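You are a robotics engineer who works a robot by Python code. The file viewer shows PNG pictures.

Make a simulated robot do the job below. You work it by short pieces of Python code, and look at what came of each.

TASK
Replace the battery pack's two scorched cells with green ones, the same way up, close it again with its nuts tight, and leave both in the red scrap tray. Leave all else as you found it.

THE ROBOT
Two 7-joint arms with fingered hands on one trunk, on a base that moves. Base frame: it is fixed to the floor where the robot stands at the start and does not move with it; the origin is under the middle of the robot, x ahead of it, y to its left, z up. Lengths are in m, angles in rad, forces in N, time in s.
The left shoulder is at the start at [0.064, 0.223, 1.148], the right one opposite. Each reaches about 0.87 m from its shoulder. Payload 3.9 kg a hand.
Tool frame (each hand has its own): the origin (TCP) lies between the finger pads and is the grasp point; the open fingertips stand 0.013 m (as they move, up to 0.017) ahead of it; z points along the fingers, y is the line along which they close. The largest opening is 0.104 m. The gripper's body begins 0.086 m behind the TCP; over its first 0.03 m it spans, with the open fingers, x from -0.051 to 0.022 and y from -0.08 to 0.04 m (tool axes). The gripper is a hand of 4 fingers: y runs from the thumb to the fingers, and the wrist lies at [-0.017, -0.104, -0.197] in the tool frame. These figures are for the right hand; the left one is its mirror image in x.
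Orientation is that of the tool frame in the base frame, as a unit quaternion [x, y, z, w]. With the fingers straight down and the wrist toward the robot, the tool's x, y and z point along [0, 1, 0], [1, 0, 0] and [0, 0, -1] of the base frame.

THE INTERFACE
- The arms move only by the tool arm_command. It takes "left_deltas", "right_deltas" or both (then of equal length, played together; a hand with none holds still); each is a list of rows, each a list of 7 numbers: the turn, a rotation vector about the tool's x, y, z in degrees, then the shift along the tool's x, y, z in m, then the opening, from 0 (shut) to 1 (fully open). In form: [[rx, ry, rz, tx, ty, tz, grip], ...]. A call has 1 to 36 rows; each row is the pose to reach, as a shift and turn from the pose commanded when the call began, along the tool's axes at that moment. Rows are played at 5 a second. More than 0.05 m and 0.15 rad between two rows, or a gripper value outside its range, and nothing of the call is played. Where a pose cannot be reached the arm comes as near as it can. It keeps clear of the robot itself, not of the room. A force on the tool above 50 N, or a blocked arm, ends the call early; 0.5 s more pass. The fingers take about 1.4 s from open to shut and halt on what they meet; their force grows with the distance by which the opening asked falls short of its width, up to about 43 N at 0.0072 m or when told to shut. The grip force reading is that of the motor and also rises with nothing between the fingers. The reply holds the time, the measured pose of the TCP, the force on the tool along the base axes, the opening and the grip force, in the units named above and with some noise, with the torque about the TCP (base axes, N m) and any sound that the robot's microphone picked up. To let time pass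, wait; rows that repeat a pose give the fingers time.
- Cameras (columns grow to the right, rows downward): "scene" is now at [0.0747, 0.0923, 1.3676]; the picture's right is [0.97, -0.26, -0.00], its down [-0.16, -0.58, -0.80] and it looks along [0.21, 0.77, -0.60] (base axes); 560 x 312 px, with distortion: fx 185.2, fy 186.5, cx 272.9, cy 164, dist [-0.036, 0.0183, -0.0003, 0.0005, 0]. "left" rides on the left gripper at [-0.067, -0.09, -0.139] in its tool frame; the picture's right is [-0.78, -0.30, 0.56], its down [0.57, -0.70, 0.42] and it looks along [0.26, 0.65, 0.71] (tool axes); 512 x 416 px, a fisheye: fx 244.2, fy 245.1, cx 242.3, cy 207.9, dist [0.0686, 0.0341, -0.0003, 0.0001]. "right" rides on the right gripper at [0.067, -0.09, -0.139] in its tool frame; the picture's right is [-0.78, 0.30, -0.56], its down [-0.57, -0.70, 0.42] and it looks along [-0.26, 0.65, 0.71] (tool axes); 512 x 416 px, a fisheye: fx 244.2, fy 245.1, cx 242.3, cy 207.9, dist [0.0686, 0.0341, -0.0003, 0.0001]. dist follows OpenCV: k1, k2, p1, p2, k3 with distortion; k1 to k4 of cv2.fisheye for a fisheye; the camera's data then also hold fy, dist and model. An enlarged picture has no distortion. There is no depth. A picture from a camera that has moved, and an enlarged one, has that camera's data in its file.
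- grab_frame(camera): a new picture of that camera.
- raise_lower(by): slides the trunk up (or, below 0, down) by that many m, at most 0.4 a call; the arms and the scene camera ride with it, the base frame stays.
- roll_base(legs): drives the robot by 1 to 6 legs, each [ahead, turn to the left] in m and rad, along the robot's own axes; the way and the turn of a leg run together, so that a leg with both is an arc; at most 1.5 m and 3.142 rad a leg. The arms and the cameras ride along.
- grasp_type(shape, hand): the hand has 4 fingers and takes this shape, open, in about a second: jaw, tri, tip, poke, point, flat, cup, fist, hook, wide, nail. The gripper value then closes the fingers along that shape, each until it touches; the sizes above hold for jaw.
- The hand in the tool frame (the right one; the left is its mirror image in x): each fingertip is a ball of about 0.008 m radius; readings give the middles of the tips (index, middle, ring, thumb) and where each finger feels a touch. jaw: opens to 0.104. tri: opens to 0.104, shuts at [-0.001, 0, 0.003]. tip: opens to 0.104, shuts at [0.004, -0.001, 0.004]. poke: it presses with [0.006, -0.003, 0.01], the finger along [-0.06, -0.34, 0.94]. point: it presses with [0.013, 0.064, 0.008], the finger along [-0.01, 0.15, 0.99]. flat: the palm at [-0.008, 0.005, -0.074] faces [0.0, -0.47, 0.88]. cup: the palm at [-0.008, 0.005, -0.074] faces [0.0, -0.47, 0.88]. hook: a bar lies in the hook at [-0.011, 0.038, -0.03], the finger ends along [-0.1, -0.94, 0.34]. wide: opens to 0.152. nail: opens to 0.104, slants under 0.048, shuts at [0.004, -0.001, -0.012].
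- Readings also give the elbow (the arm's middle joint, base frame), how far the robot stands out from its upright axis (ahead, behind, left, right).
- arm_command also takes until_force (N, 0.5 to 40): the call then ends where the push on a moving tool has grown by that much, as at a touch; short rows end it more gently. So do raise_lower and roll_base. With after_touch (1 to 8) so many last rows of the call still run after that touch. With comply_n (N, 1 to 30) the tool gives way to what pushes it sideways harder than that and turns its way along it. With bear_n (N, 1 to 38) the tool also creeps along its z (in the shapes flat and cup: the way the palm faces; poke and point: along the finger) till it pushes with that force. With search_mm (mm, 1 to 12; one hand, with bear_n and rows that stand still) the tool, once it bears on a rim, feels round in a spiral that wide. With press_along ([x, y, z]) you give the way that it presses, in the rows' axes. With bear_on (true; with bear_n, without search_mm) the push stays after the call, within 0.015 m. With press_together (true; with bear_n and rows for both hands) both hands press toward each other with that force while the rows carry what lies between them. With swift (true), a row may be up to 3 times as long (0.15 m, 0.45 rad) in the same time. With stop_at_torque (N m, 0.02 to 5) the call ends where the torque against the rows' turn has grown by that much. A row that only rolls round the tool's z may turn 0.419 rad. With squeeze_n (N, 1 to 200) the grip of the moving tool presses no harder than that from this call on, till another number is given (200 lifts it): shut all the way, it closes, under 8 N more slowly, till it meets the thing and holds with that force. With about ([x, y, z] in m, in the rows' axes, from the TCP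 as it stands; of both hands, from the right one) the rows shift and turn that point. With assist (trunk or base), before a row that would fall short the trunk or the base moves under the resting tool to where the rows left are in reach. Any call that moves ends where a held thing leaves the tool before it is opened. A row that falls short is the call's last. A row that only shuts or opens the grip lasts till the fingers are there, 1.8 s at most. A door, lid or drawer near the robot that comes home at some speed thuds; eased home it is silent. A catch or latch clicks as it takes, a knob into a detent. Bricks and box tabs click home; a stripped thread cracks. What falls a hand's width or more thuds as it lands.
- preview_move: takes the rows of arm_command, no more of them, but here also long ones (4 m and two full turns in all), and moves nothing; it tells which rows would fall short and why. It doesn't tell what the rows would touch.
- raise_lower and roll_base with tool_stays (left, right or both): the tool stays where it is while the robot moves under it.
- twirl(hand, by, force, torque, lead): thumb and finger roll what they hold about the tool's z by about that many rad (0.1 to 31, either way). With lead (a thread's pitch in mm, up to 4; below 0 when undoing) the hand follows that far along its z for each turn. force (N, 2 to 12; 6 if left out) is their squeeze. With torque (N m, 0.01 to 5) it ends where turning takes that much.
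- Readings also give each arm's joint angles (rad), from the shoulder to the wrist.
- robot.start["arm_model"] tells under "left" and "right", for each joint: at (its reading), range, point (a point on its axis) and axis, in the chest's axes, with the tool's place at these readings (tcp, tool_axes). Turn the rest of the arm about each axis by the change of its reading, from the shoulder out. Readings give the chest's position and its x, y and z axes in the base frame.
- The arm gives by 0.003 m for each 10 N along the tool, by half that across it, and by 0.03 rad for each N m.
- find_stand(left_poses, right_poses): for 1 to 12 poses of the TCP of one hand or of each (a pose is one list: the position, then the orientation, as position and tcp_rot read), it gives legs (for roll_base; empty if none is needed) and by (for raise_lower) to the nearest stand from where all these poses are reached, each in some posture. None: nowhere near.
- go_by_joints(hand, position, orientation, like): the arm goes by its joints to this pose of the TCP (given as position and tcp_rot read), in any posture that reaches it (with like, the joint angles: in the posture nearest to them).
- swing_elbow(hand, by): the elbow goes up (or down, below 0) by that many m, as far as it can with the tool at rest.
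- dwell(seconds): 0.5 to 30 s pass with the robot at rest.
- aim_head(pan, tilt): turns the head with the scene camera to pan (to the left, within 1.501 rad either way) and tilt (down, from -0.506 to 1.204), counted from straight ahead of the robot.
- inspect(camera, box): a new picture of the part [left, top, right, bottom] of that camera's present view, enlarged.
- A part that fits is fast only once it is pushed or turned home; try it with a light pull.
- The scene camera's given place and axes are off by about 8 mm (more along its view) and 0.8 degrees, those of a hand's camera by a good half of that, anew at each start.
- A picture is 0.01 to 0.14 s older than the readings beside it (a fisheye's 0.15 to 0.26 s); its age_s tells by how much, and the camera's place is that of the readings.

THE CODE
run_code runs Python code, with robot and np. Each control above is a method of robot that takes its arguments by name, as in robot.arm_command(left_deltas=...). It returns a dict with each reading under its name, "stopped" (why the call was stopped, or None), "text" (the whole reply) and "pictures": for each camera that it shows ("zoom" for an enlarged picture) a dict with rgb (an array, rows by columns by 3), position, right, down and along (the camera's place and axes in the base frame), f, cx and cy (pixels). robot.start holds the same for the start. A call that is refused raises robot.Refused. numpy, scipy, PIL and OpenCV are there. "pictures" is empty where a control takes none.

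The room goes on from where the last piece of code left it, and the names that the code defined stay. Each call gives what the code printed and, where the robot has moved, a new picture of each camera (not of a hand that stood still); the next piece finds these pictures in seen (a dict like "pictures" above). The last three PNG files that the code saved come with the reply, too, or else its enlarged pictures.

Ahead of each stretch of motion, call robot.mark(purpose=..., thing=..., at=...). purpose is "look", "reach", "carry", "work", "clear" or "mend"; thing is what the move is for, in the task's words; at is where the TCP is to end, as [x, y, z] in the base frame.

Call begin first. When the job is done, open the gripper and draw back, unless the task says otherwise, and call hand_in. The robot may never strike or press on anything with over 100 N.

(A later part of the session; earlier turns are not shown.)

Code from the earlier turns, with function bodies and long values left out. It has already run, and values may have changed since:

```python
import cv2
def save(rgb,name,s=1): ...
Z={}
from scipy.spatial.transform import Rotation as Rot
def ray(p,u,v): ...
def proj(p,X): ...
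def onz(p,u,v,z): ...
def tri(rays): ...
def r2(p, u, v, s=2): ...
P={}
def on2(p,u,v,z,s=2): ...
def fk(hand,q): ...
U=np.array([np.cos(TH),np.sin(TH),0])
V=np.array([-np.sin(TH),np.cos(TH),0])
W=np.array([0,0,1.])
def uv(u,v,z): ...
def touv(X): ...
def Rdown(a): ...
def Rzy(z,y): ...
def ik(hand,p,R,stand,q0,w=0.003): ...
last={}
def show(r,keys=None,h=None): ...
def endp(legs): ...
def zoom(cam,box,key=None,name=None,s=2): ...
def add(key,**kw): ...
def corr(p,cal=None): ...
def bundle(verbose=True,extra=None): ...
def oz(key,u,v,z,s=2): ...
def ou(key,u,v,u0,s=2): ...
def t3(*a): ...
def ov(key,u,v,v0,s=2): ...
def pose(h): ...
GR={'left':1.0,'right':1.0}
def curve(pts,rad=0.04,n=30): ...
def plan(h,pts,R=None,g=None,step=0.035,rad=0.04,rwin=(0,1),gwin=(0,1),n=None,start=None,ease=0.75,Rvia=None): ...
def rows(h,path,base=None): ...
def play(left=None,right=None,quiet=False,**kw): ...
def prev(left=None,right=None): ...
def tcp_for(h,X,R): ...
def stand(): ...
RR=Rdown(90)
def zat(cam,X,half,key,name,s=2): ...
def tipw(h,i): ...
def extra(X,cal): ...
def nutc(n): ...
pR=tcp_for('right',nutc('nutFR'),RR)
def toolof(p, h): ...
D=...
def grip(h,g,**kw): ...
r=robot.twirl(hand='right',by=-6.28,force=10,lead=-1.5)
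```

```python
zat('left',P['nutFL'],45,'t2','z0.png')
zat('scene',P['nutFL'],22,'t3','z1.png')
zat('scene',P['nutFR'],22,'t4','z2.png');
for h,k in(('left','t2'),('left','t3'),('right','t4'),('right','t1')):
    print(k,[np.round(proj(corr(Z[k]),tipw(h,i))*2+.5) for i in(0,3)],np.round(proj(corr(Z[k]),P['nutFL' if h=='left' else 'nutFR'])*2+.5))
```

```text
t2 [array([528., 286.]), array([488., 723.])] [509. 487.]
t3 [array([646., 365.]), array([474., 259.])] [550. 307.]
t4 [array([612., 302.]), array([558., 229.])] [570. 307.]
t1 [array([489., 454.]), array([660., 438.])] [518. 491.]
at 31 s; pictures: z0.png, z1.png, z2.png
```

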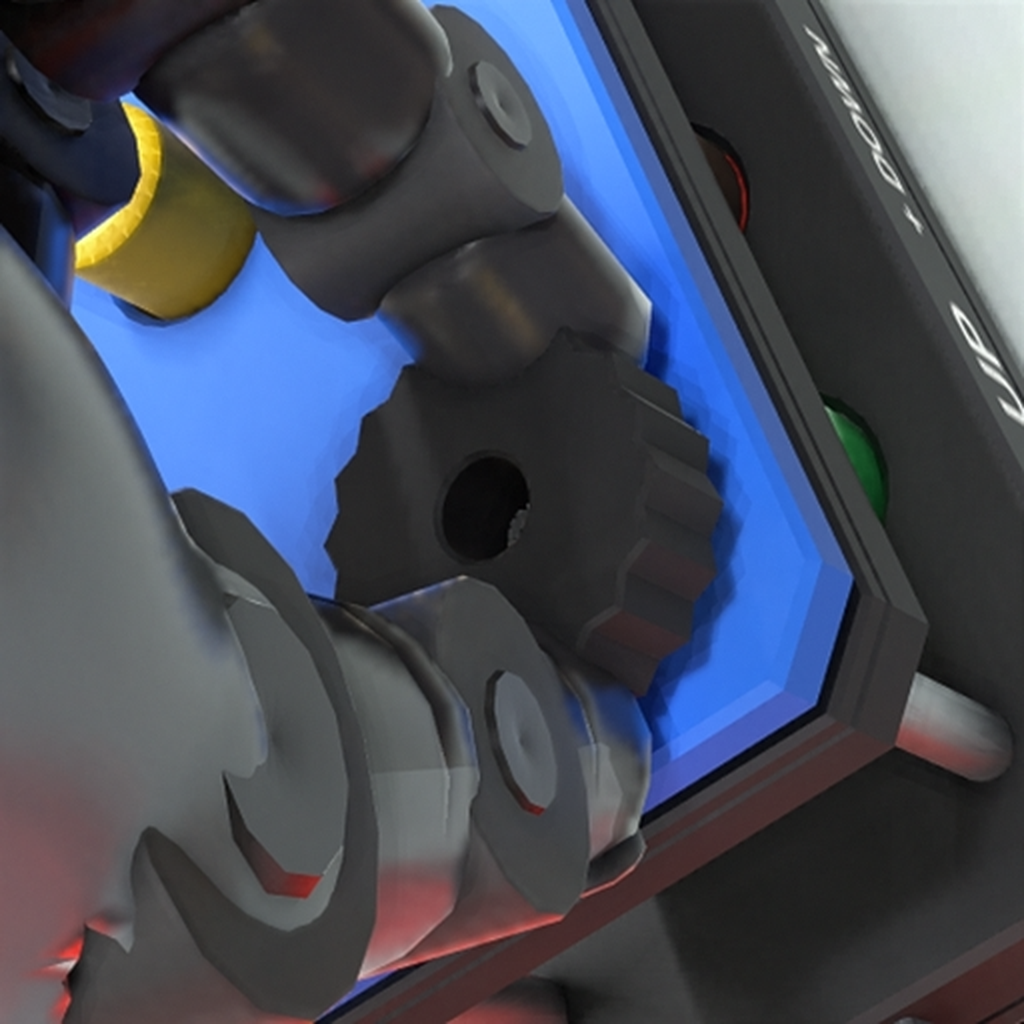

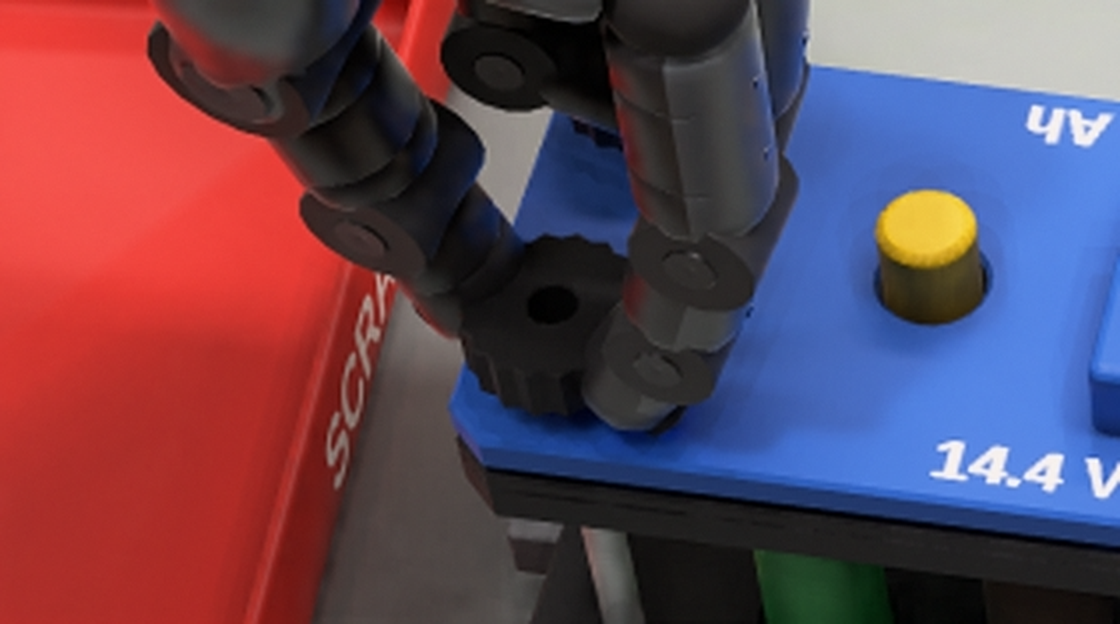

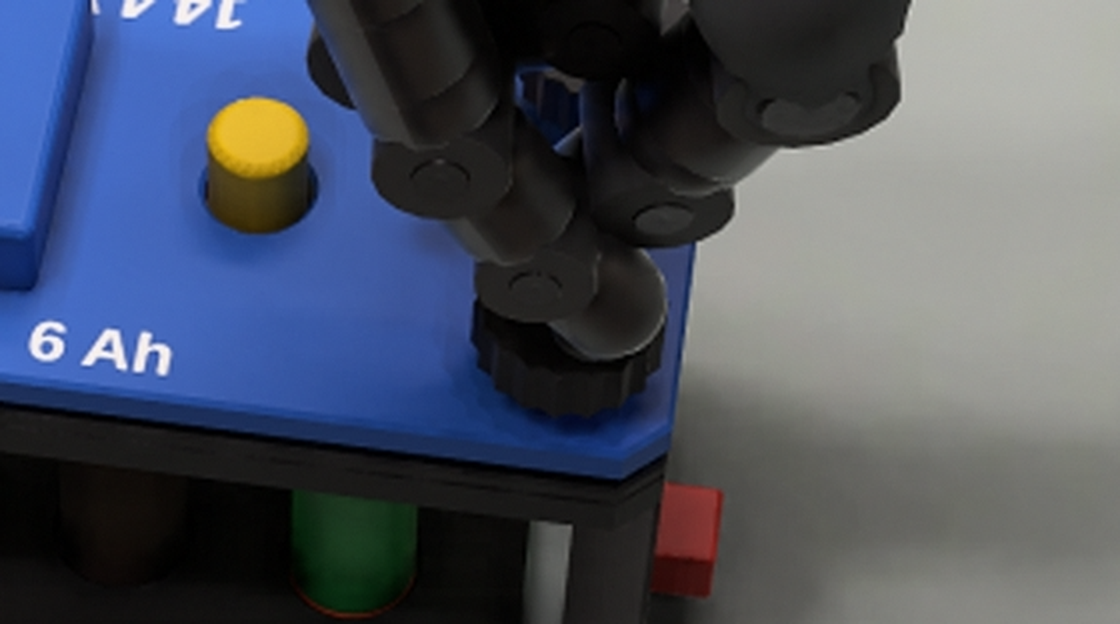

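```python
robot.mark(purpose='mend',thing='front right nut',at=list(pR))
r=grip('left',0.0,squeeze_n=4)
GR['right']=0.0
p0,R0=pose('right')
pb=[(p0+W*0.002,R0,0.2),(p0+W*0.002,R0,0.38),(p0+W*0.002,R0,0.38)]+plan('right',[pR],RR,0.38,n=4,start=(p0+W*0.002,R0,0.38))+[(pR,RR,0.38)]*2
r=play(right=pb,until_force=6)
zat('right',P['nutFR'],45,'t1','z0.png')
zat('left',P['nutFL'],45,'t2','z1.png')
zat('scene',P['nutFR'],22,'t4','z2.png');
print(last['left_fingertips'],last.get('left_touch'),last['left_ft_force'],last['left_gripper_force'],last['left_gripper_width'])
```

```text
time_s: 31.9
left_position: [0.5755, 0.5732, 0.9574]
left_tcp_rot: [0.996, 0.084, -0.003, -0.002]
left_ft_force: [0.2, 0.3, 2.1]
left_mean force: [-2.16, 0.35, 4.26]
left_wrist_torque: [0.13, -0.07, -0.02]
left_gripper_width: 0.0044
left_gripper_force: 4.5
left_shape: tip
left_fingertips: [[-0.0077, 0.0128, 0.0052], [0.0113, -0.002, -0.0572], [0.0299, -0.0055, -0.064], [0.0039, -0.0144, 0.0031]]
left_touch: [[-0.0081, 0.0094, 0.0047], -, -, [0.0017, -0.0127, 0.0031]]
left_joint angles: [0.433, 0.899, -0.346, 1.915, 1.559, -1.484, -0.88]
left joints allow a turn about the tool's z of: [2.618, -2.443]
time_s: 32.9
right_position: [0.6013, 0.4179, 0.9681]
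right_tcp_rot: [-0.087, 0.996, -0.001, 0.003]
right_ft_force: [-0.7, 1.7, 7.2]
right_wrist_torque: [-0.15, 0.0, -0.03]
right_gripper_width: 0.0213
right_gripper_force: 0.1
right_shape: tip
right_fingertips: [[0.0084, 0.0159, 0.0046], [-0.011, -0.0039, -0.0461], [-0.0301, -0.0071, -0.054], [-0.0012, -0.0135, 0.0018]]
right_touch: [-, -, -, [0.0005, -0.0154, 0.0123]]
right_joint angles: [0.99, 0.764, -1.025, 1.894, 1.464, -1.061, -0.389]
right joints allow a turn about the tool's z of: [2.094, -2.793]
stopped in row 1 (right hand): the force on the tool changed by as much as was asked; the commanded pose now lies on the row's line, as far along as the tool got
right uvz [0.664  0.3088 0.9681] err mm [-2.9711  1.4654 11.9   ] rot err deg [-0.1437 -0.3327  0.1293] stopped stopped in row 1 (right hand): the force on the tool changed by as much as was asked; the commanded pose now lies on the row's line, as far along as the tool got
[[-0.0077, 0.0128, 0.0052], [0.0109, -0.0034, -0.0543], [0.03, -0.007, -0.0609], [0.0026, -0.0142, 0.003]] [[-0.006, 0.011, 0.0052], None, None, [0.0025, -0.0123, 0.0028]] [0.3, -0.4, 0.8] 3.7 0.0054
at 33 s; pictures: scene, right, z0.png, z1.png, z2.png
```

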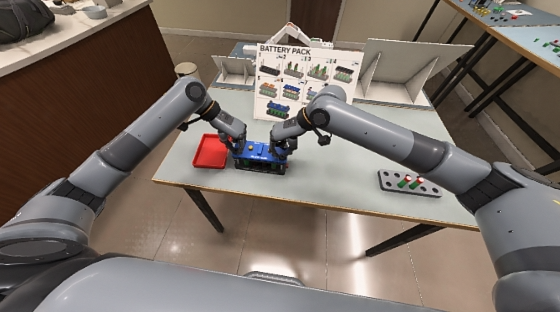

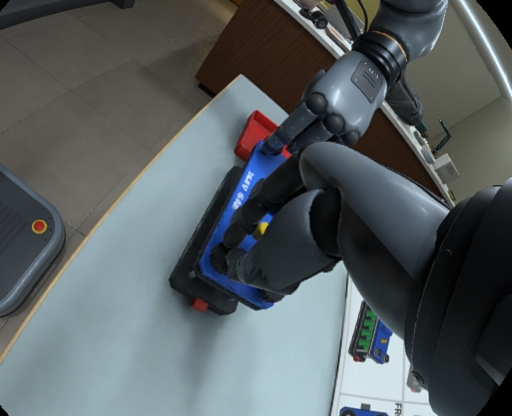

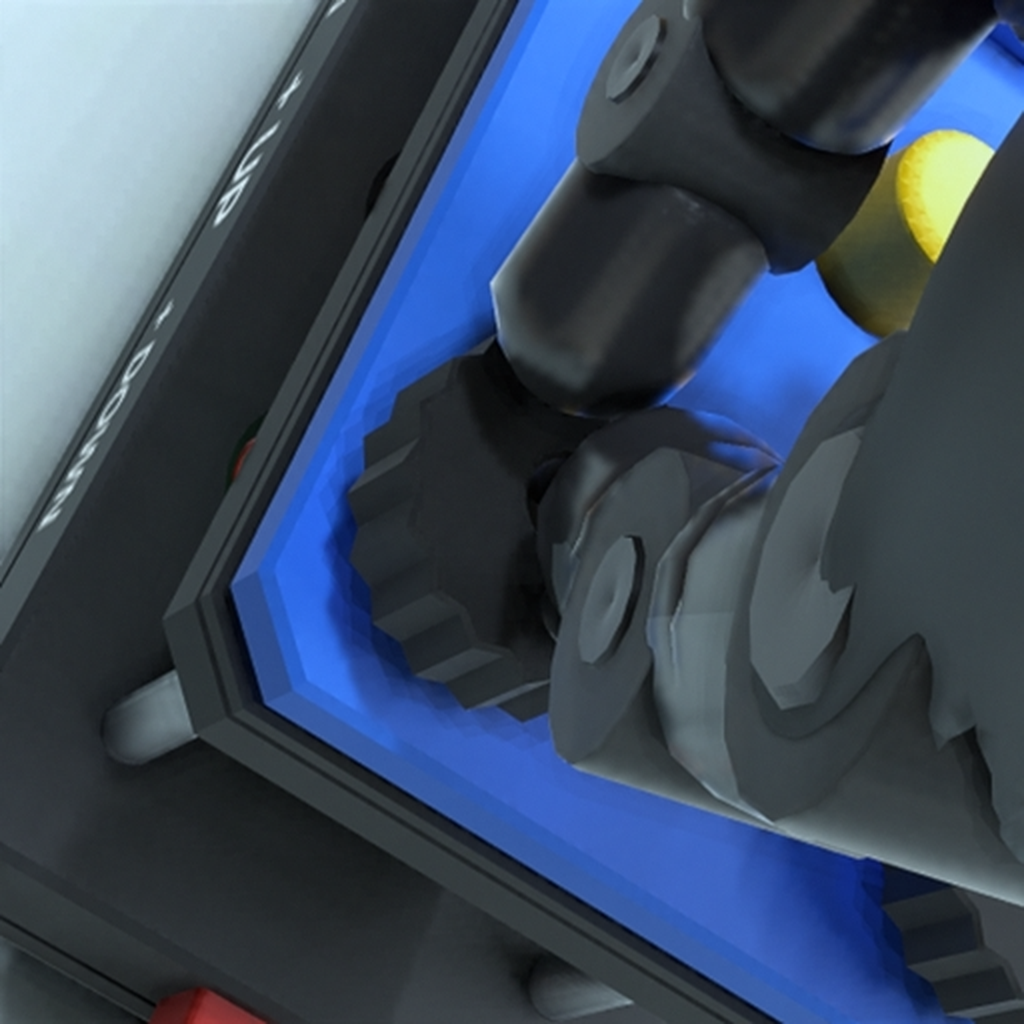

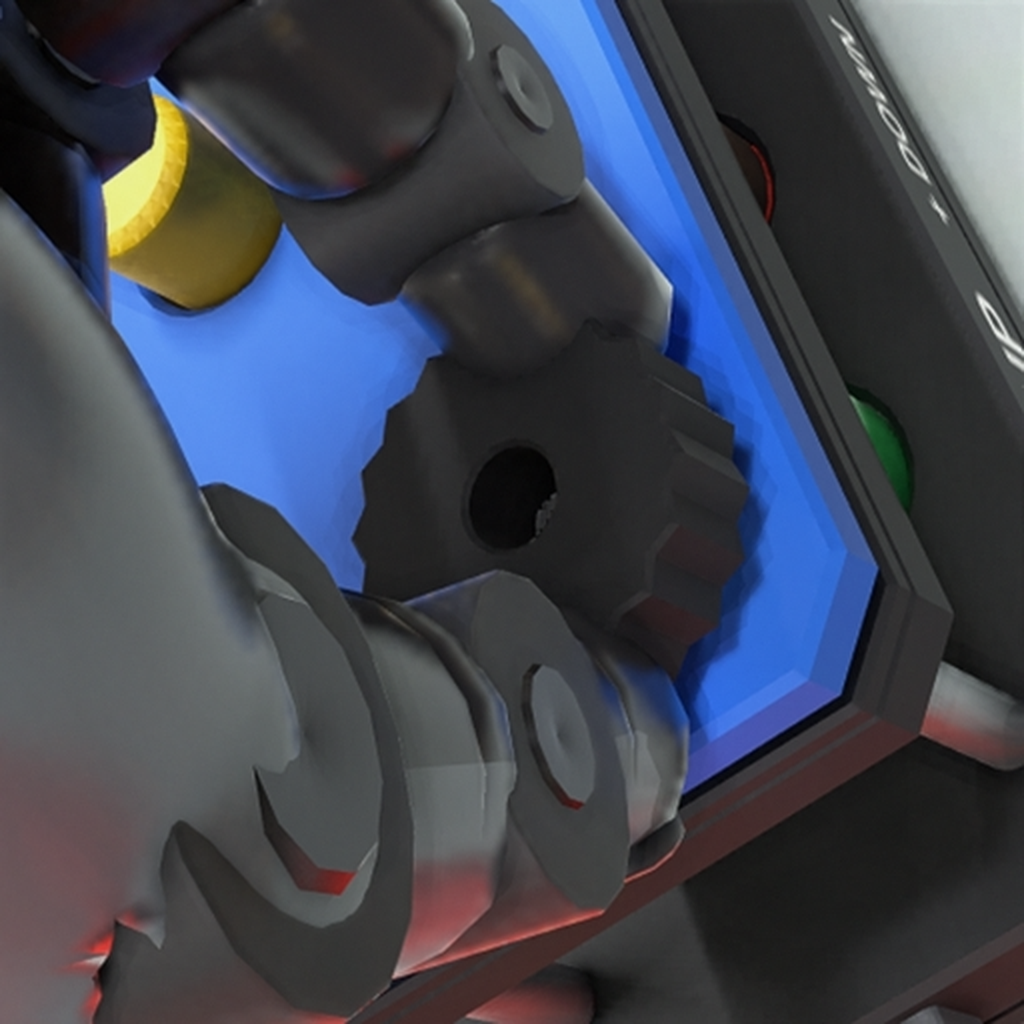

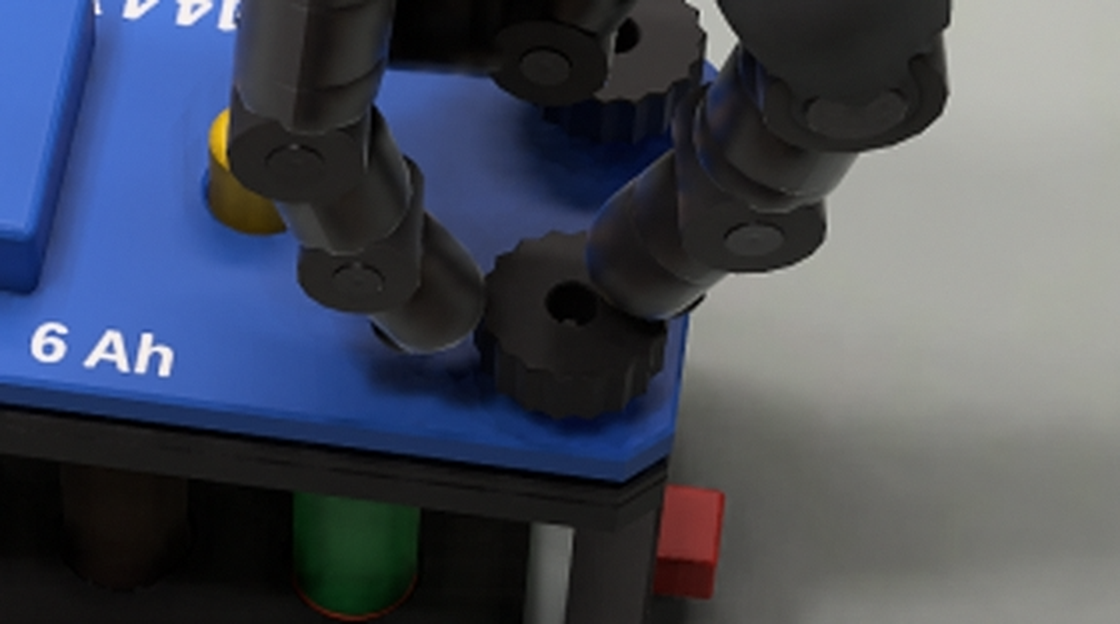

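```python
p0,R0=pose('right');up=pR.copy();up[2]=0.973
pb=[(up,RR,0.25),(up,RR,0.38),(up,RR,0.38)]+plan('right',[pR-W*0.001],RR,0.38,n=4,start=(up,RR,0.38))
r=play(right=pb)
r=grip('right',0.0,squeeze_n=3)
zat('right',P['nutFR'],45,'t1','z0.png')
zat('scene',P['nutFR'],22,'t4','z2.png');
```

```text
time_s: 35.2
right_position: [0.6043, 0.4164, 0.9572]
right_tcp_rot: [-0.087, 0.996, 0.003, -0.001]
right_ft_force: [0.3, 0.6, 3.9]
right_wrist_torque: [-0.01, 0.04, 0.03]
right_gripper_width: 0.0389
right_gripper_force: 0.0
right_shape: tip
right_fingertips: [[0.0096, 0.0263, 0.0043], [-0.011, -0.0039, -0.0461], [-0.0301, -0.0071, -0.054], [0.0004, -0.0275, 0.0032]]
right_touch: [[0.0087, 0.0285, 0.013], -, -, -]
right_joint angles: [0.97, 0.75, -1.031, 1.864, 1.468, -1.045, -0.419]
right joints allow a turn about the tool's z of: [2.094, -2.793]
right uvz [0.6667 0.3068 0.9572] err mm [-0.2721 -0.5259  2.    ] rot err deg [0.3524 0.0847 0.1293] stopped None
time_s: 36.7
right_position: [0.6047, 0.4174, 0.9575]
right_tcp_rot: [-0.088, 0.996, 0.001, -0.002]
right_ft_force: [0.6, 1.8, 5.0]
right_mean force: [-0.51, 0.07, 6.9]
right_wrist_torque: [-0.16, -0.03, 0.03]
right_gripper_width: 0.0112
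right_gripper_force: 0.0
right_shape: tip
right_fingertips: [[0.008, 0.0136, 0.005], [-0.011, -0.0039, -0.0461], [-0.0301, -0.0071, -0.054], [-0.0021, -0.018, 0.0028]]
right_touch: [[0.0086, 0.0106, 0.0055], -, -, [-0.0006, -0.0133, 0.0033]]
right_joint angles: [0.974, 0.75, -1.031, 1.862, 1.47, -1.051, -0.419]
right joints allow a turn about the tool's z of: [2.094, -2.793]
at 37 s; pictures: scene, right, z0.png, z2.png
```

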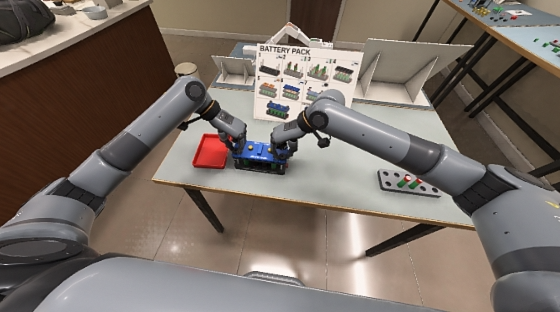

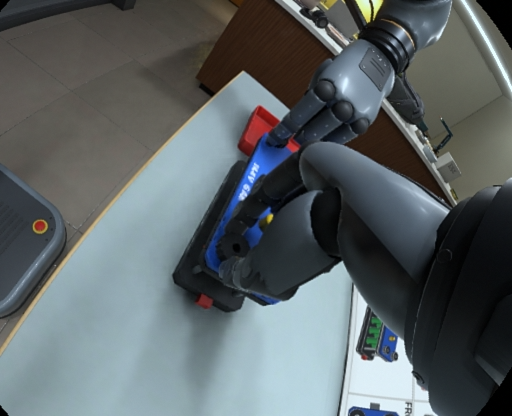

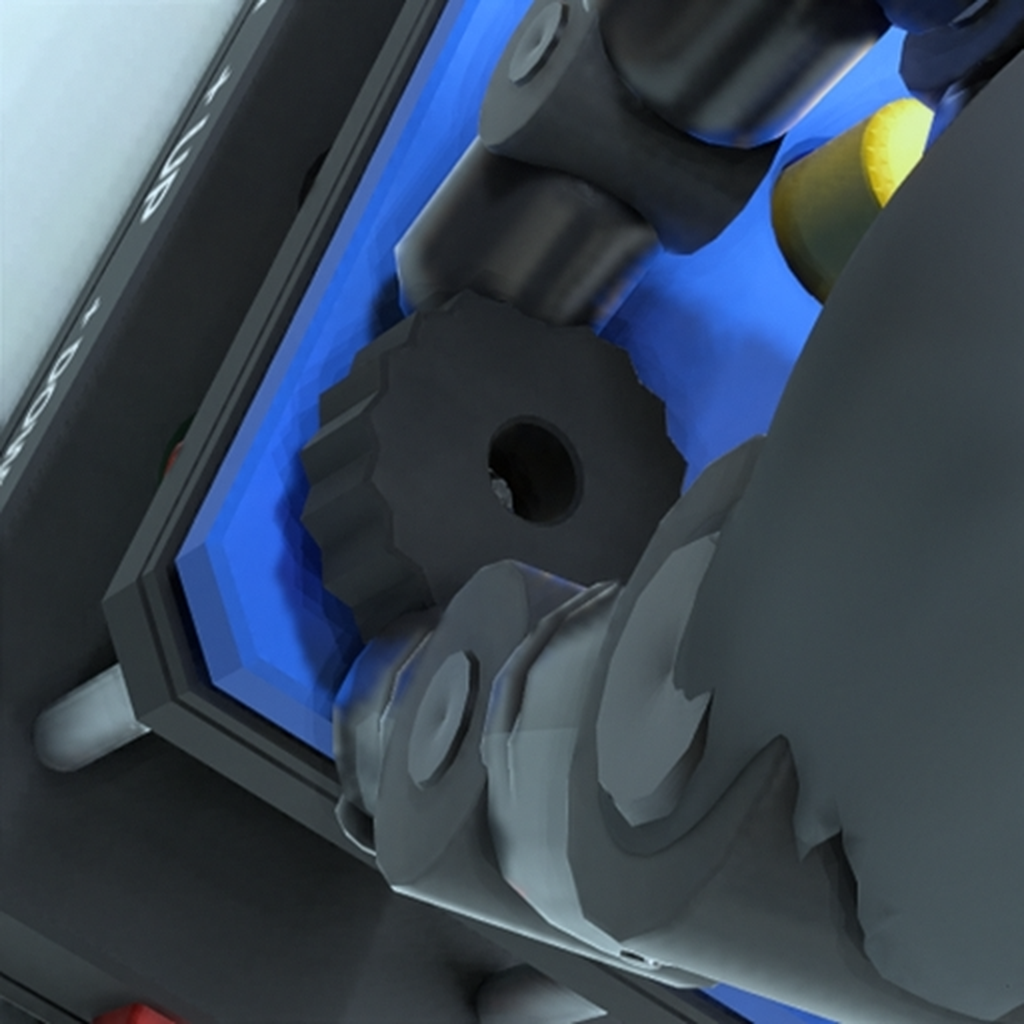

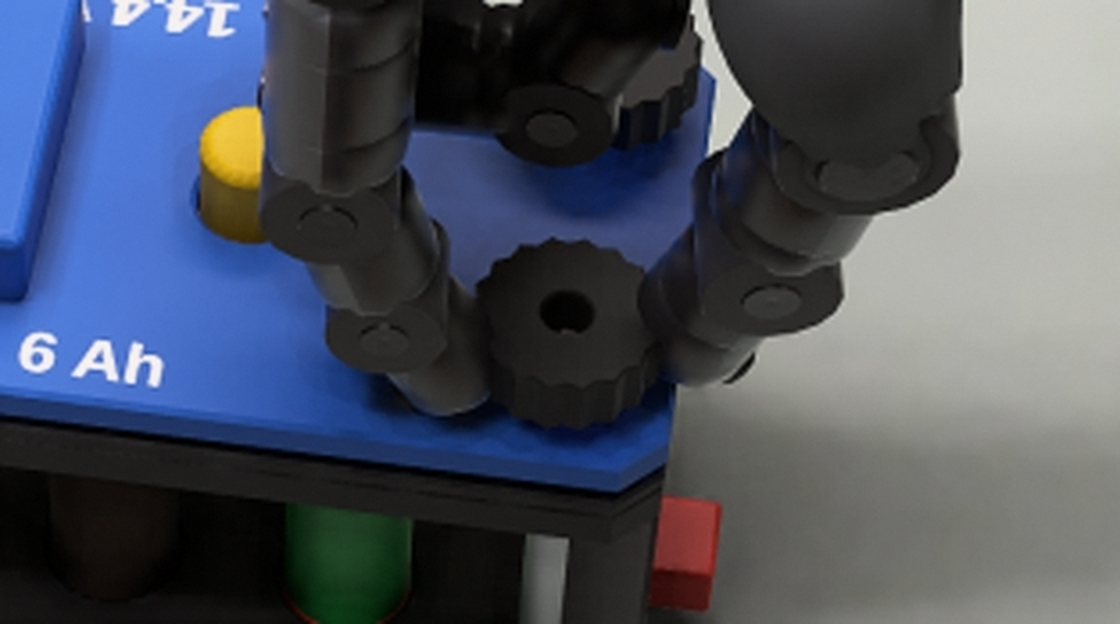

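```python
robot.mark(purpose='work',thing='front right nut',at=list(pR+W*0.002))
r=robot.arm_command(right_deltas=[[0,0,0,0,0,-0.0025,0]]*2,squeeze_n=5);show(r,h='right')
r=robot.twirl(hand='right',by=-1.5,force=6)
show(r)
zat('right',P['nutFR'],45,'t1','z0.png')
zat('scene',P['nutFR'],22,'t4','z2.png');
```

```text
time_s: 37.6
right_position: [0.6029, 0.4175, 0.9577]
right_tcp_rot: [-0.087, 0.996, -0.001, -0.002]
right_ft_force: [0.2, 1.0, 2.5]
right_wrist_torque: [0.01, 0.04, -0.01]
right_gripper_width: 0.006
right_gripper_force: 5.2
right_shape: tip
right_fingertips: [[0.0081, 0.0112, 0.0048], [-0.0115, -0.0033, -0.0506], [-0.0295, -0.0064, -0.0588], [-0.002, -0.0155, 0.0029]]
right_touch: [[0.0066, 0.0078, 0.0054], -, -, [-0.0008, -0.0131, 0.0027]]
right_joint angles: [0.976, 0.75, -1.031, 1.866, 1.468, -1.052, -0.412]
right joints allow a turn about the tool's z of: [2.094, -2.793]
time_s: 45.3
left_position: [0.5749, 0.5721, 0.9577]
left_tcp_rot: [0.996, 0.086, 0.0, -0.002]
left_ft_force: [0.2, -0.9, 2.4]
left_mean force: [-0.54, -0.19, 1.74]
left_wrist_torque: [-0.08, 0.07, 0.01]
left_gripper_width: 0.0033
left_gripper_force: 2.8
left_shape: tip
left_fingertips: [[-0.0077, 0.0128, 0.0052], [0.011, -0.0037, -0.0527], [0.0292, -0.0056, -0.0589], [0.0016, -0.0154, 0.0042]]
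left_touch: [[-0.0076, 0.0107, 0.0046], -, -, [0.0012, -0.0122, 0.0039]]
left_joint angles: [0.431, 0.899, -0.346, 1.916, 1.557, -1.482, -0.88]
right_position: [0.6, 0.4183, 0.9647]
right_tcp_rot: [0.743, -0.669, 0.001, 0.004]
right_ft_force: [0.2, 0.9, 10.8]
right_mean force: [0.05, -0.59, 4.12]
right_wrist_torque: [-0.03, 0.0, 0.0]
right_gripper_width: 0.0113
right_gripper_force: 5.9
right_shape: tip
right_fingertips: [[0.0079, 0.0087, 0.0029], [-0.0106, -0.003, -0.052], [-0.0304, -0.0068, -0.0598], [-0.0003, -0.0123, 0.0015]]
right_touch: [[0.0064, 0.009, 0.0078], -, -, [0.0005, -0.0132, 0.0087]]
right_joint angles: [1.201, 0.25, -0.942, 1.171, 1.724, -1.97, -1.878]
robot x, y, heading: [0.1097, 0.2966, 0.179]
chest position: [0.1109, 0.2942, 1.2462]
head pan, tilt: [0.15, 0.951]
fingers rolled: -1.501
strokes: 2
at 45 s; pictures: scene, right, z0.png, z2.png
```

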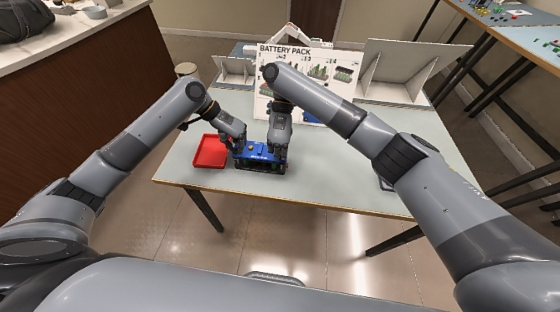

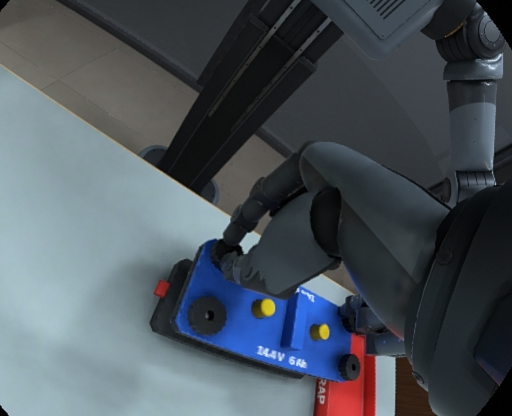

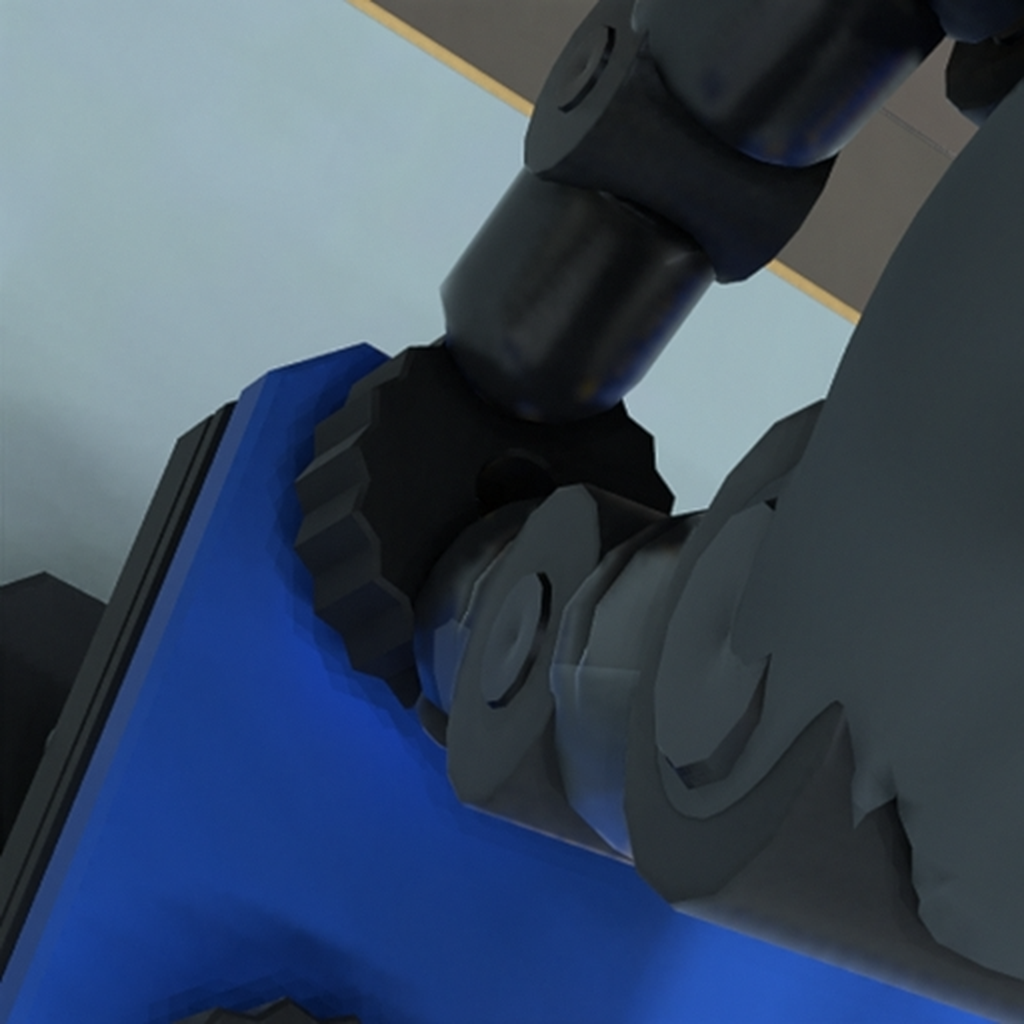

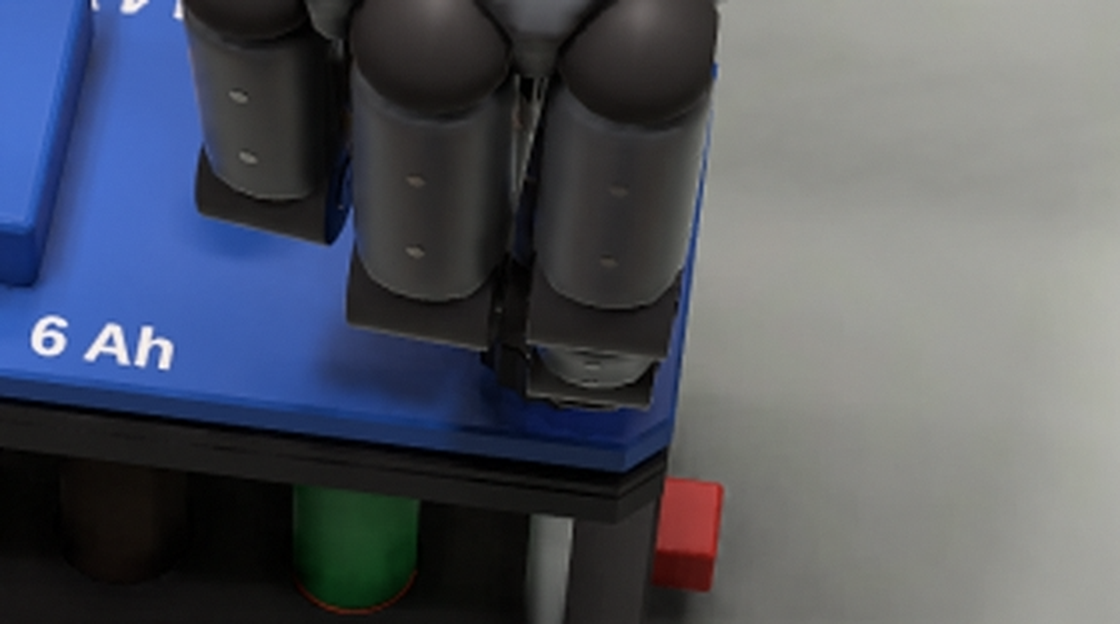

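```python
AX={'right':np.array([0.0035,-0.001,0.0]),'left':np.array([-0.0035,-0.001,0.0])}
def yawof(R): y=touv(R[:,1]);return np.degrees(np.arctan2(y[1],y[0]))
def axpose(h,X,z,yaw):
    R=Rdown(yaw);p=np.array([X[0],X[1],z])-R@AX[h];return p,R
print(yawof(pose('right')[1]))
robot.mark(purpose='mend',thing='front right nut',at=list(axpose('right',P['nutFR'],0.9578,6)[0]))
y0=yawof(pose('right')[1])
path=[axpose('right',P['nutFR'],0.972,y0-3)+(0.25,)]
for y in np.linspace(y0-3,6,22)[1:]: path.append(axpose('right',P['nutFR'],0.972,y)+(0.32,))
r=play(right=path)
zat('right',P['nutFR'],45,'t1','z0.png')
zat('scene',P['nutFR'],22,'t4','z2.png');
print(touv(toolof(Z['t1'],'right')[0]))
```

```text
176.14424038975056
time_s: 50.3
right_position: [0.6041, 0.4123, 0.967]
right_tcp_rot: [0.606, 0.795, 0.0, -0.002]
right_ft_force: [0.8, 0.2, -0.1]
right_wrist_torque: [0.06, 0.0, -0.02]
right_gripper_width: 0.0335
right_gripper_force: 0.0
right_shape: tip
right_fingertips: [[0.009, 0.0238, 0.0041], [-0.0105, -0.0038, -0.0444], [-0.0301, -0.0061, -0.0537], [-0.0002, -0.0247, 0.0028]]
right_joint angles: [0.737, 0.506, -1.058, 2.049, 0.293, -1.63, 1.257]
right joints allow a turn about the tool's z of: [0.524, -4.189]
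right uvz [0.6658 0.3028 0.967 ] err mm [ 1.4688 -0.4549 -5.    ] rot err deg [ 0.1675  0.1566 -0.4888] stopped None
[0.6659 0.3029 0.9677]
at 50 s; pictures: scene, right, z0.png, z2.png
```

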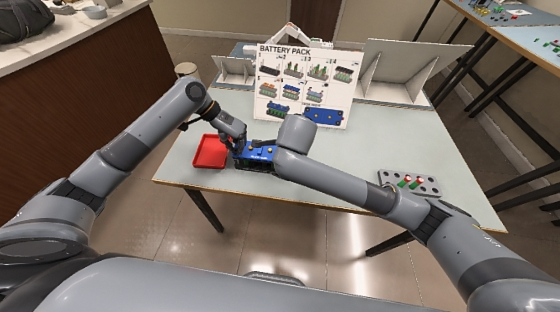

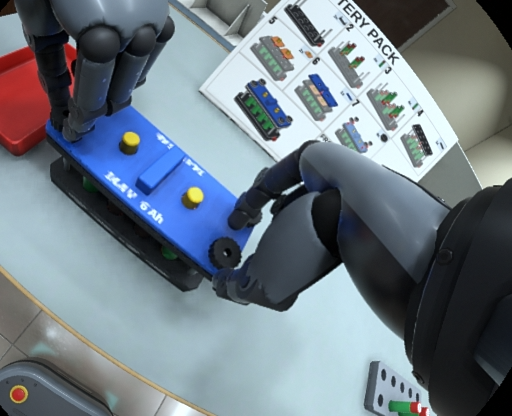

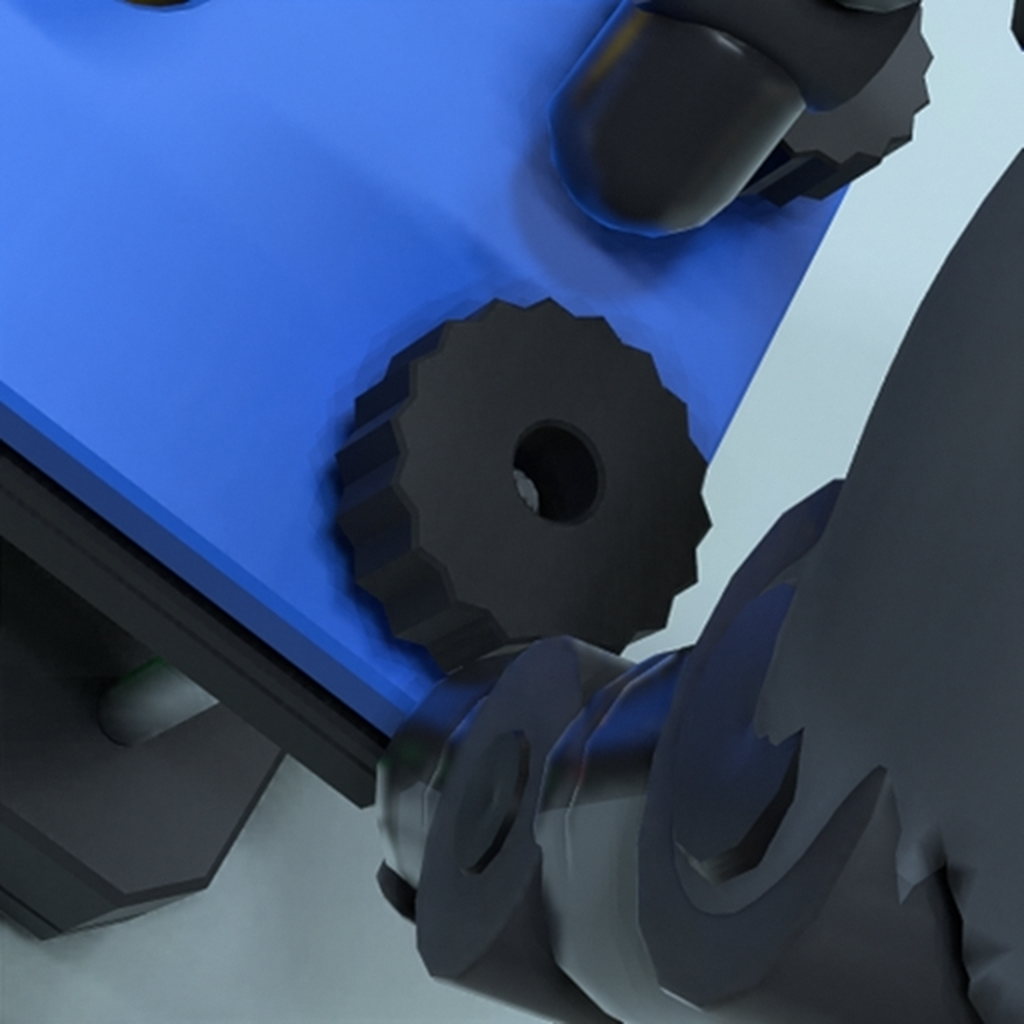

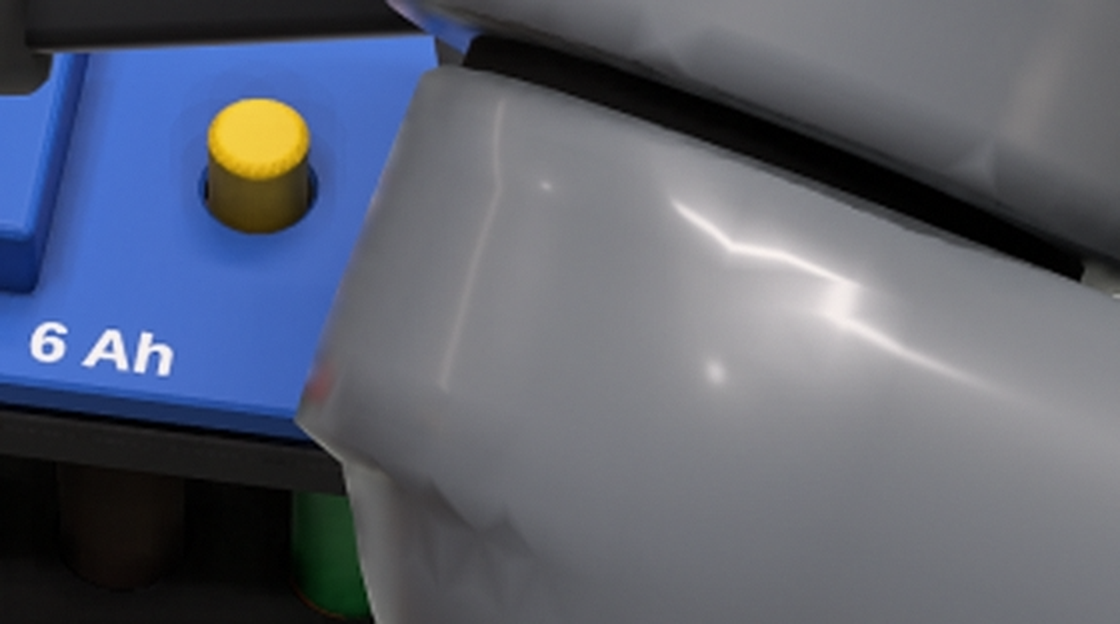

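```python
def ortho(p,cu,cv,z,half=0.02,n=400):
    p=corr(p)
    us=cu+np.linspace(half,-half,n);vs=cv+np.linspace(half,-half,n)
    UU,VV=np.meshgrid(us,vs,indexing='ij')
    X=UU[...,None]*U+VV[...,None]*V+z*W-p['position']
    x=X@p['right'];y=X@p['down'];w=X@p['along']
    mx=(p['cx']+p['f']*x/w).astype(np.float32);my=(p['cy']+p['f']*y/w).astype(np.float32)
    return cv2.remap(np.asarray(p['rgb']).astype(np.uint8),mx,my,cv2.INTER_CUBIC)
def gam(im,g=0.6): return (255*(im/255.)**g).astype(np.uint8)
def grid(im,half,step=0.005):
    im=im.copy();n=im.shape[0];k=int(half/step+1e-6)
    ov_=im.copy()
    for i in range(-k,k+1):
        c=int(round((n-1)/2+i*step/half*(n-1)/2));col=(255,255,0) if i==0 else (255,255,255)
        ov_[:,min(c,n-1)]=col;ov_[min(c,n-1),:]=col
    return (0.65*im+0.35*ov_).astype(np.uint8)
c=touv(P['nutFR'])
ims=[grid(gam(ortho(Z[k],c[0],c[1],0.9563)),0.02) for k in('r3','r4','t1')]
save(np.hstack(ims),'z0.png')
print(oz('t1',558,472,.9563))
```

```text
[0.6659 0.3051 0.9563]
at 50 s; pictures: z0.png
```

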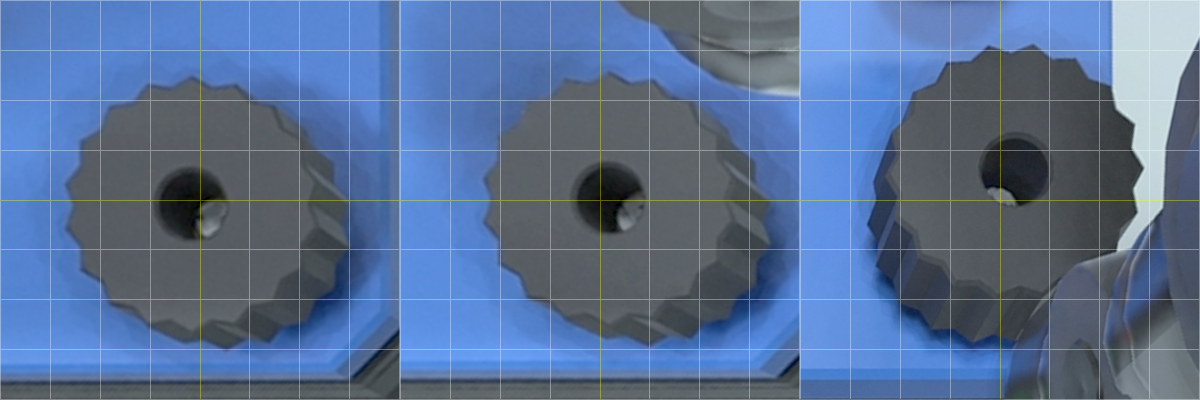

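```python
zoom('right',[110,120,260,280],'r5','z0.png')
zat('scene',P['postR'],22,'t4','z1.png')
for k in('r5','t4'):
    print([np.round(proj(corr(Z[k]),P[n])*2+.5) for n in('postL','postR','nutFR','nutBR')])
```

```text
[array([164., 138.]), array([593., 494.]), array([785., 833.]), array([921., 588.])]
[array([ 60., 246.]), array([556., 308.]), array([874., 477.]), array([917., 205.])]
at 50 s; pictures: z0.png, z1.png
```

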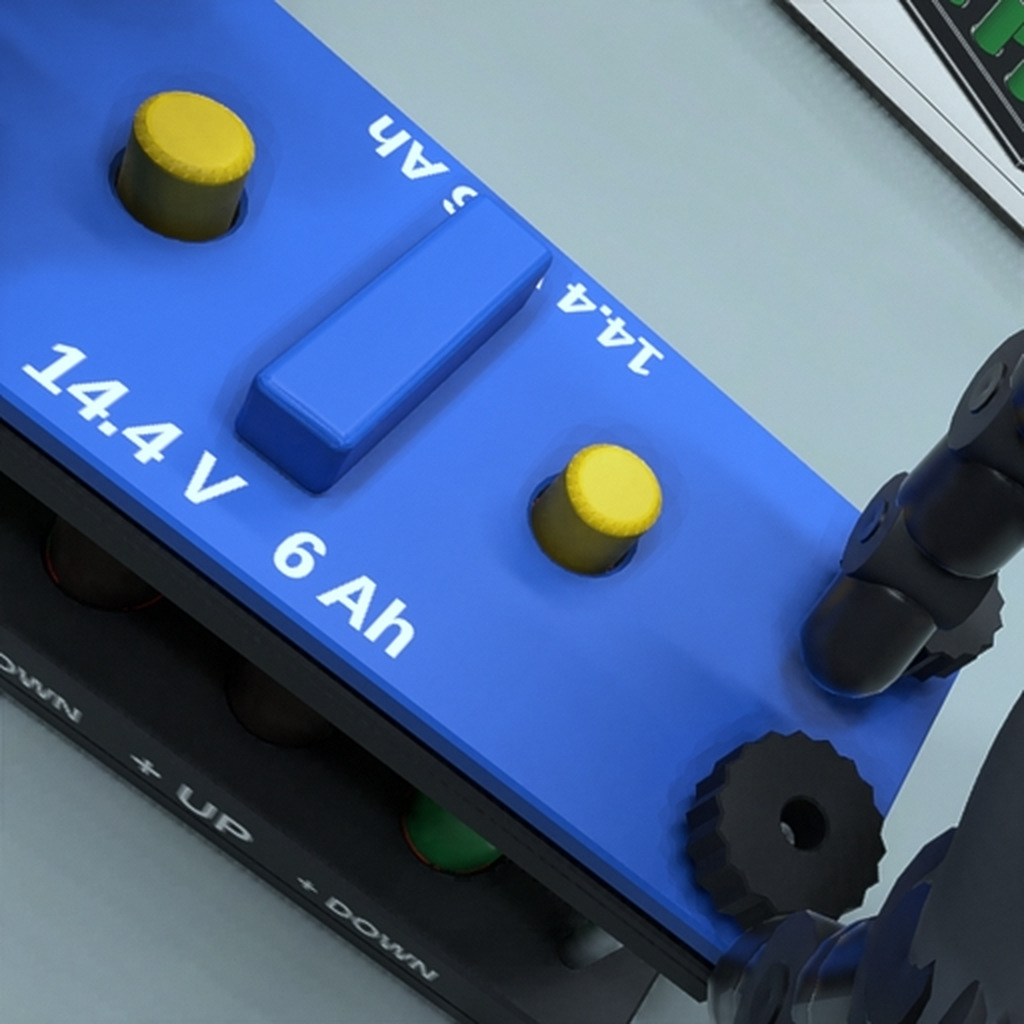

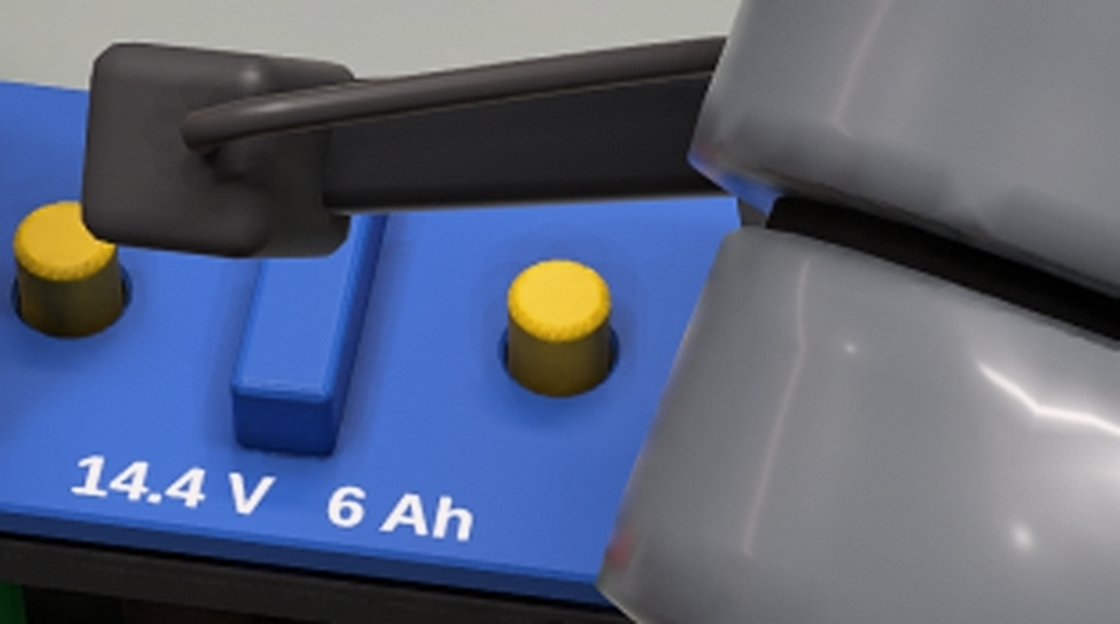

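```python
import inspect as _i
add('r5',postL=(195,134),postR=(615,488))
Z['s6']=Z['t4'];add('s6',postR=(560,298),postL=(66,238))
bundle(extra=extra)
print(oz('r5',804,822,P['nutFR'][2]),oz('r5',615,488,P['postR'][2]),oz('r5',195,134,P['postL'][2]))
```

```text
scene [-4.7151  4.2356 -3.4174  2.7623 17.6692 -4.8306] [1.3059 1.7656 1.0228 2.5896 1.8447 1.065 ]
left [ 0.9922 -1.5788  6.0005  5.2973 -2.9266  5.7019] [0.6165 0.8321 0.9131 2.36   1.6127 1.0376]
right [ 2.97    4.4633  0.2967 -4.0958 -3.2891 -8.696 ] [0.5636 0.5442 0.7052 1.378  1.3272 0.9403]
holeB1 [0.7113 0.0435 0.8779] [ 0.7082 -0.0789  0.8779] [0.8943 0.5783 1.1775]
holeB5 [ 0.7383 -0.1139  0.8787] [ 0.7079 -0.2386  0.8787] [1.1303 0.8869 1.3193]
holeF1 [0.6679 0.036  0.8779] [ 0.6642 -0.0789  0.8779] [0.8231 0.5638 1.1535]
holeF5 [ 0.6944 -0.1212  0.8791] [ 0.6634 -0.2382  0.8791] [1.0462 0.862  1.279 ]
nutBL [0.6212 0.5805 0.956 ] [0.7114 0.4657 0.956 ] [0.4245 0.3535 0.9569]
nutBR [0.6481 0.4226 0.9566] [0.7109 0.3055 0.9566] [0.3216 0.3181 0.8708]
nutFL [0.5736 0.5723 0.9564] [0.663  0.4657 0.9564] [0.3079 0.313  0.874 ]
nutFR [0.6009 0.4143 0.9567] [0.663  0.3054 0.9567] [0.2548 0.284  0.8447]
postL [0.6053 0.5311 0.9533] [0.6873 0.4196 0.9533] [0.297  0.3046 0.8587]
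postR [0.6168 0.4639 0.9537] [0.6871 0.3514 0.9537] [0.2661 0.2909 0.8516]
spare1 [ 0.6745 -0.0032  0.9297] [ 0.664  -0.1186  0.9297] [0.8499 0.5984 1.1169]
spare2 [ 0.6813 -0.0422  0.9301] [ 0.664  -0.1582  0.9301] [0.9092 0.6657 1.1452]
rms px 0.2893128227643047 cost 58.70118394126267 worst [(('r5', 'postL'), array([-1. ,  0.2])), (('l4', 'postL'), array([-0.9, -0.4])), (('scene0', 'nutFR'), array([-0.8, -0.3])), (('r4', 'postR'), array([ 0.6, -0.5]))]
[0.6642 0.3053 0.9567] [0.6884 0.3509 0.9537] [0.6889 0.4191 0.9533]
at 50 s; pictures: none, as the robot has not moved
```

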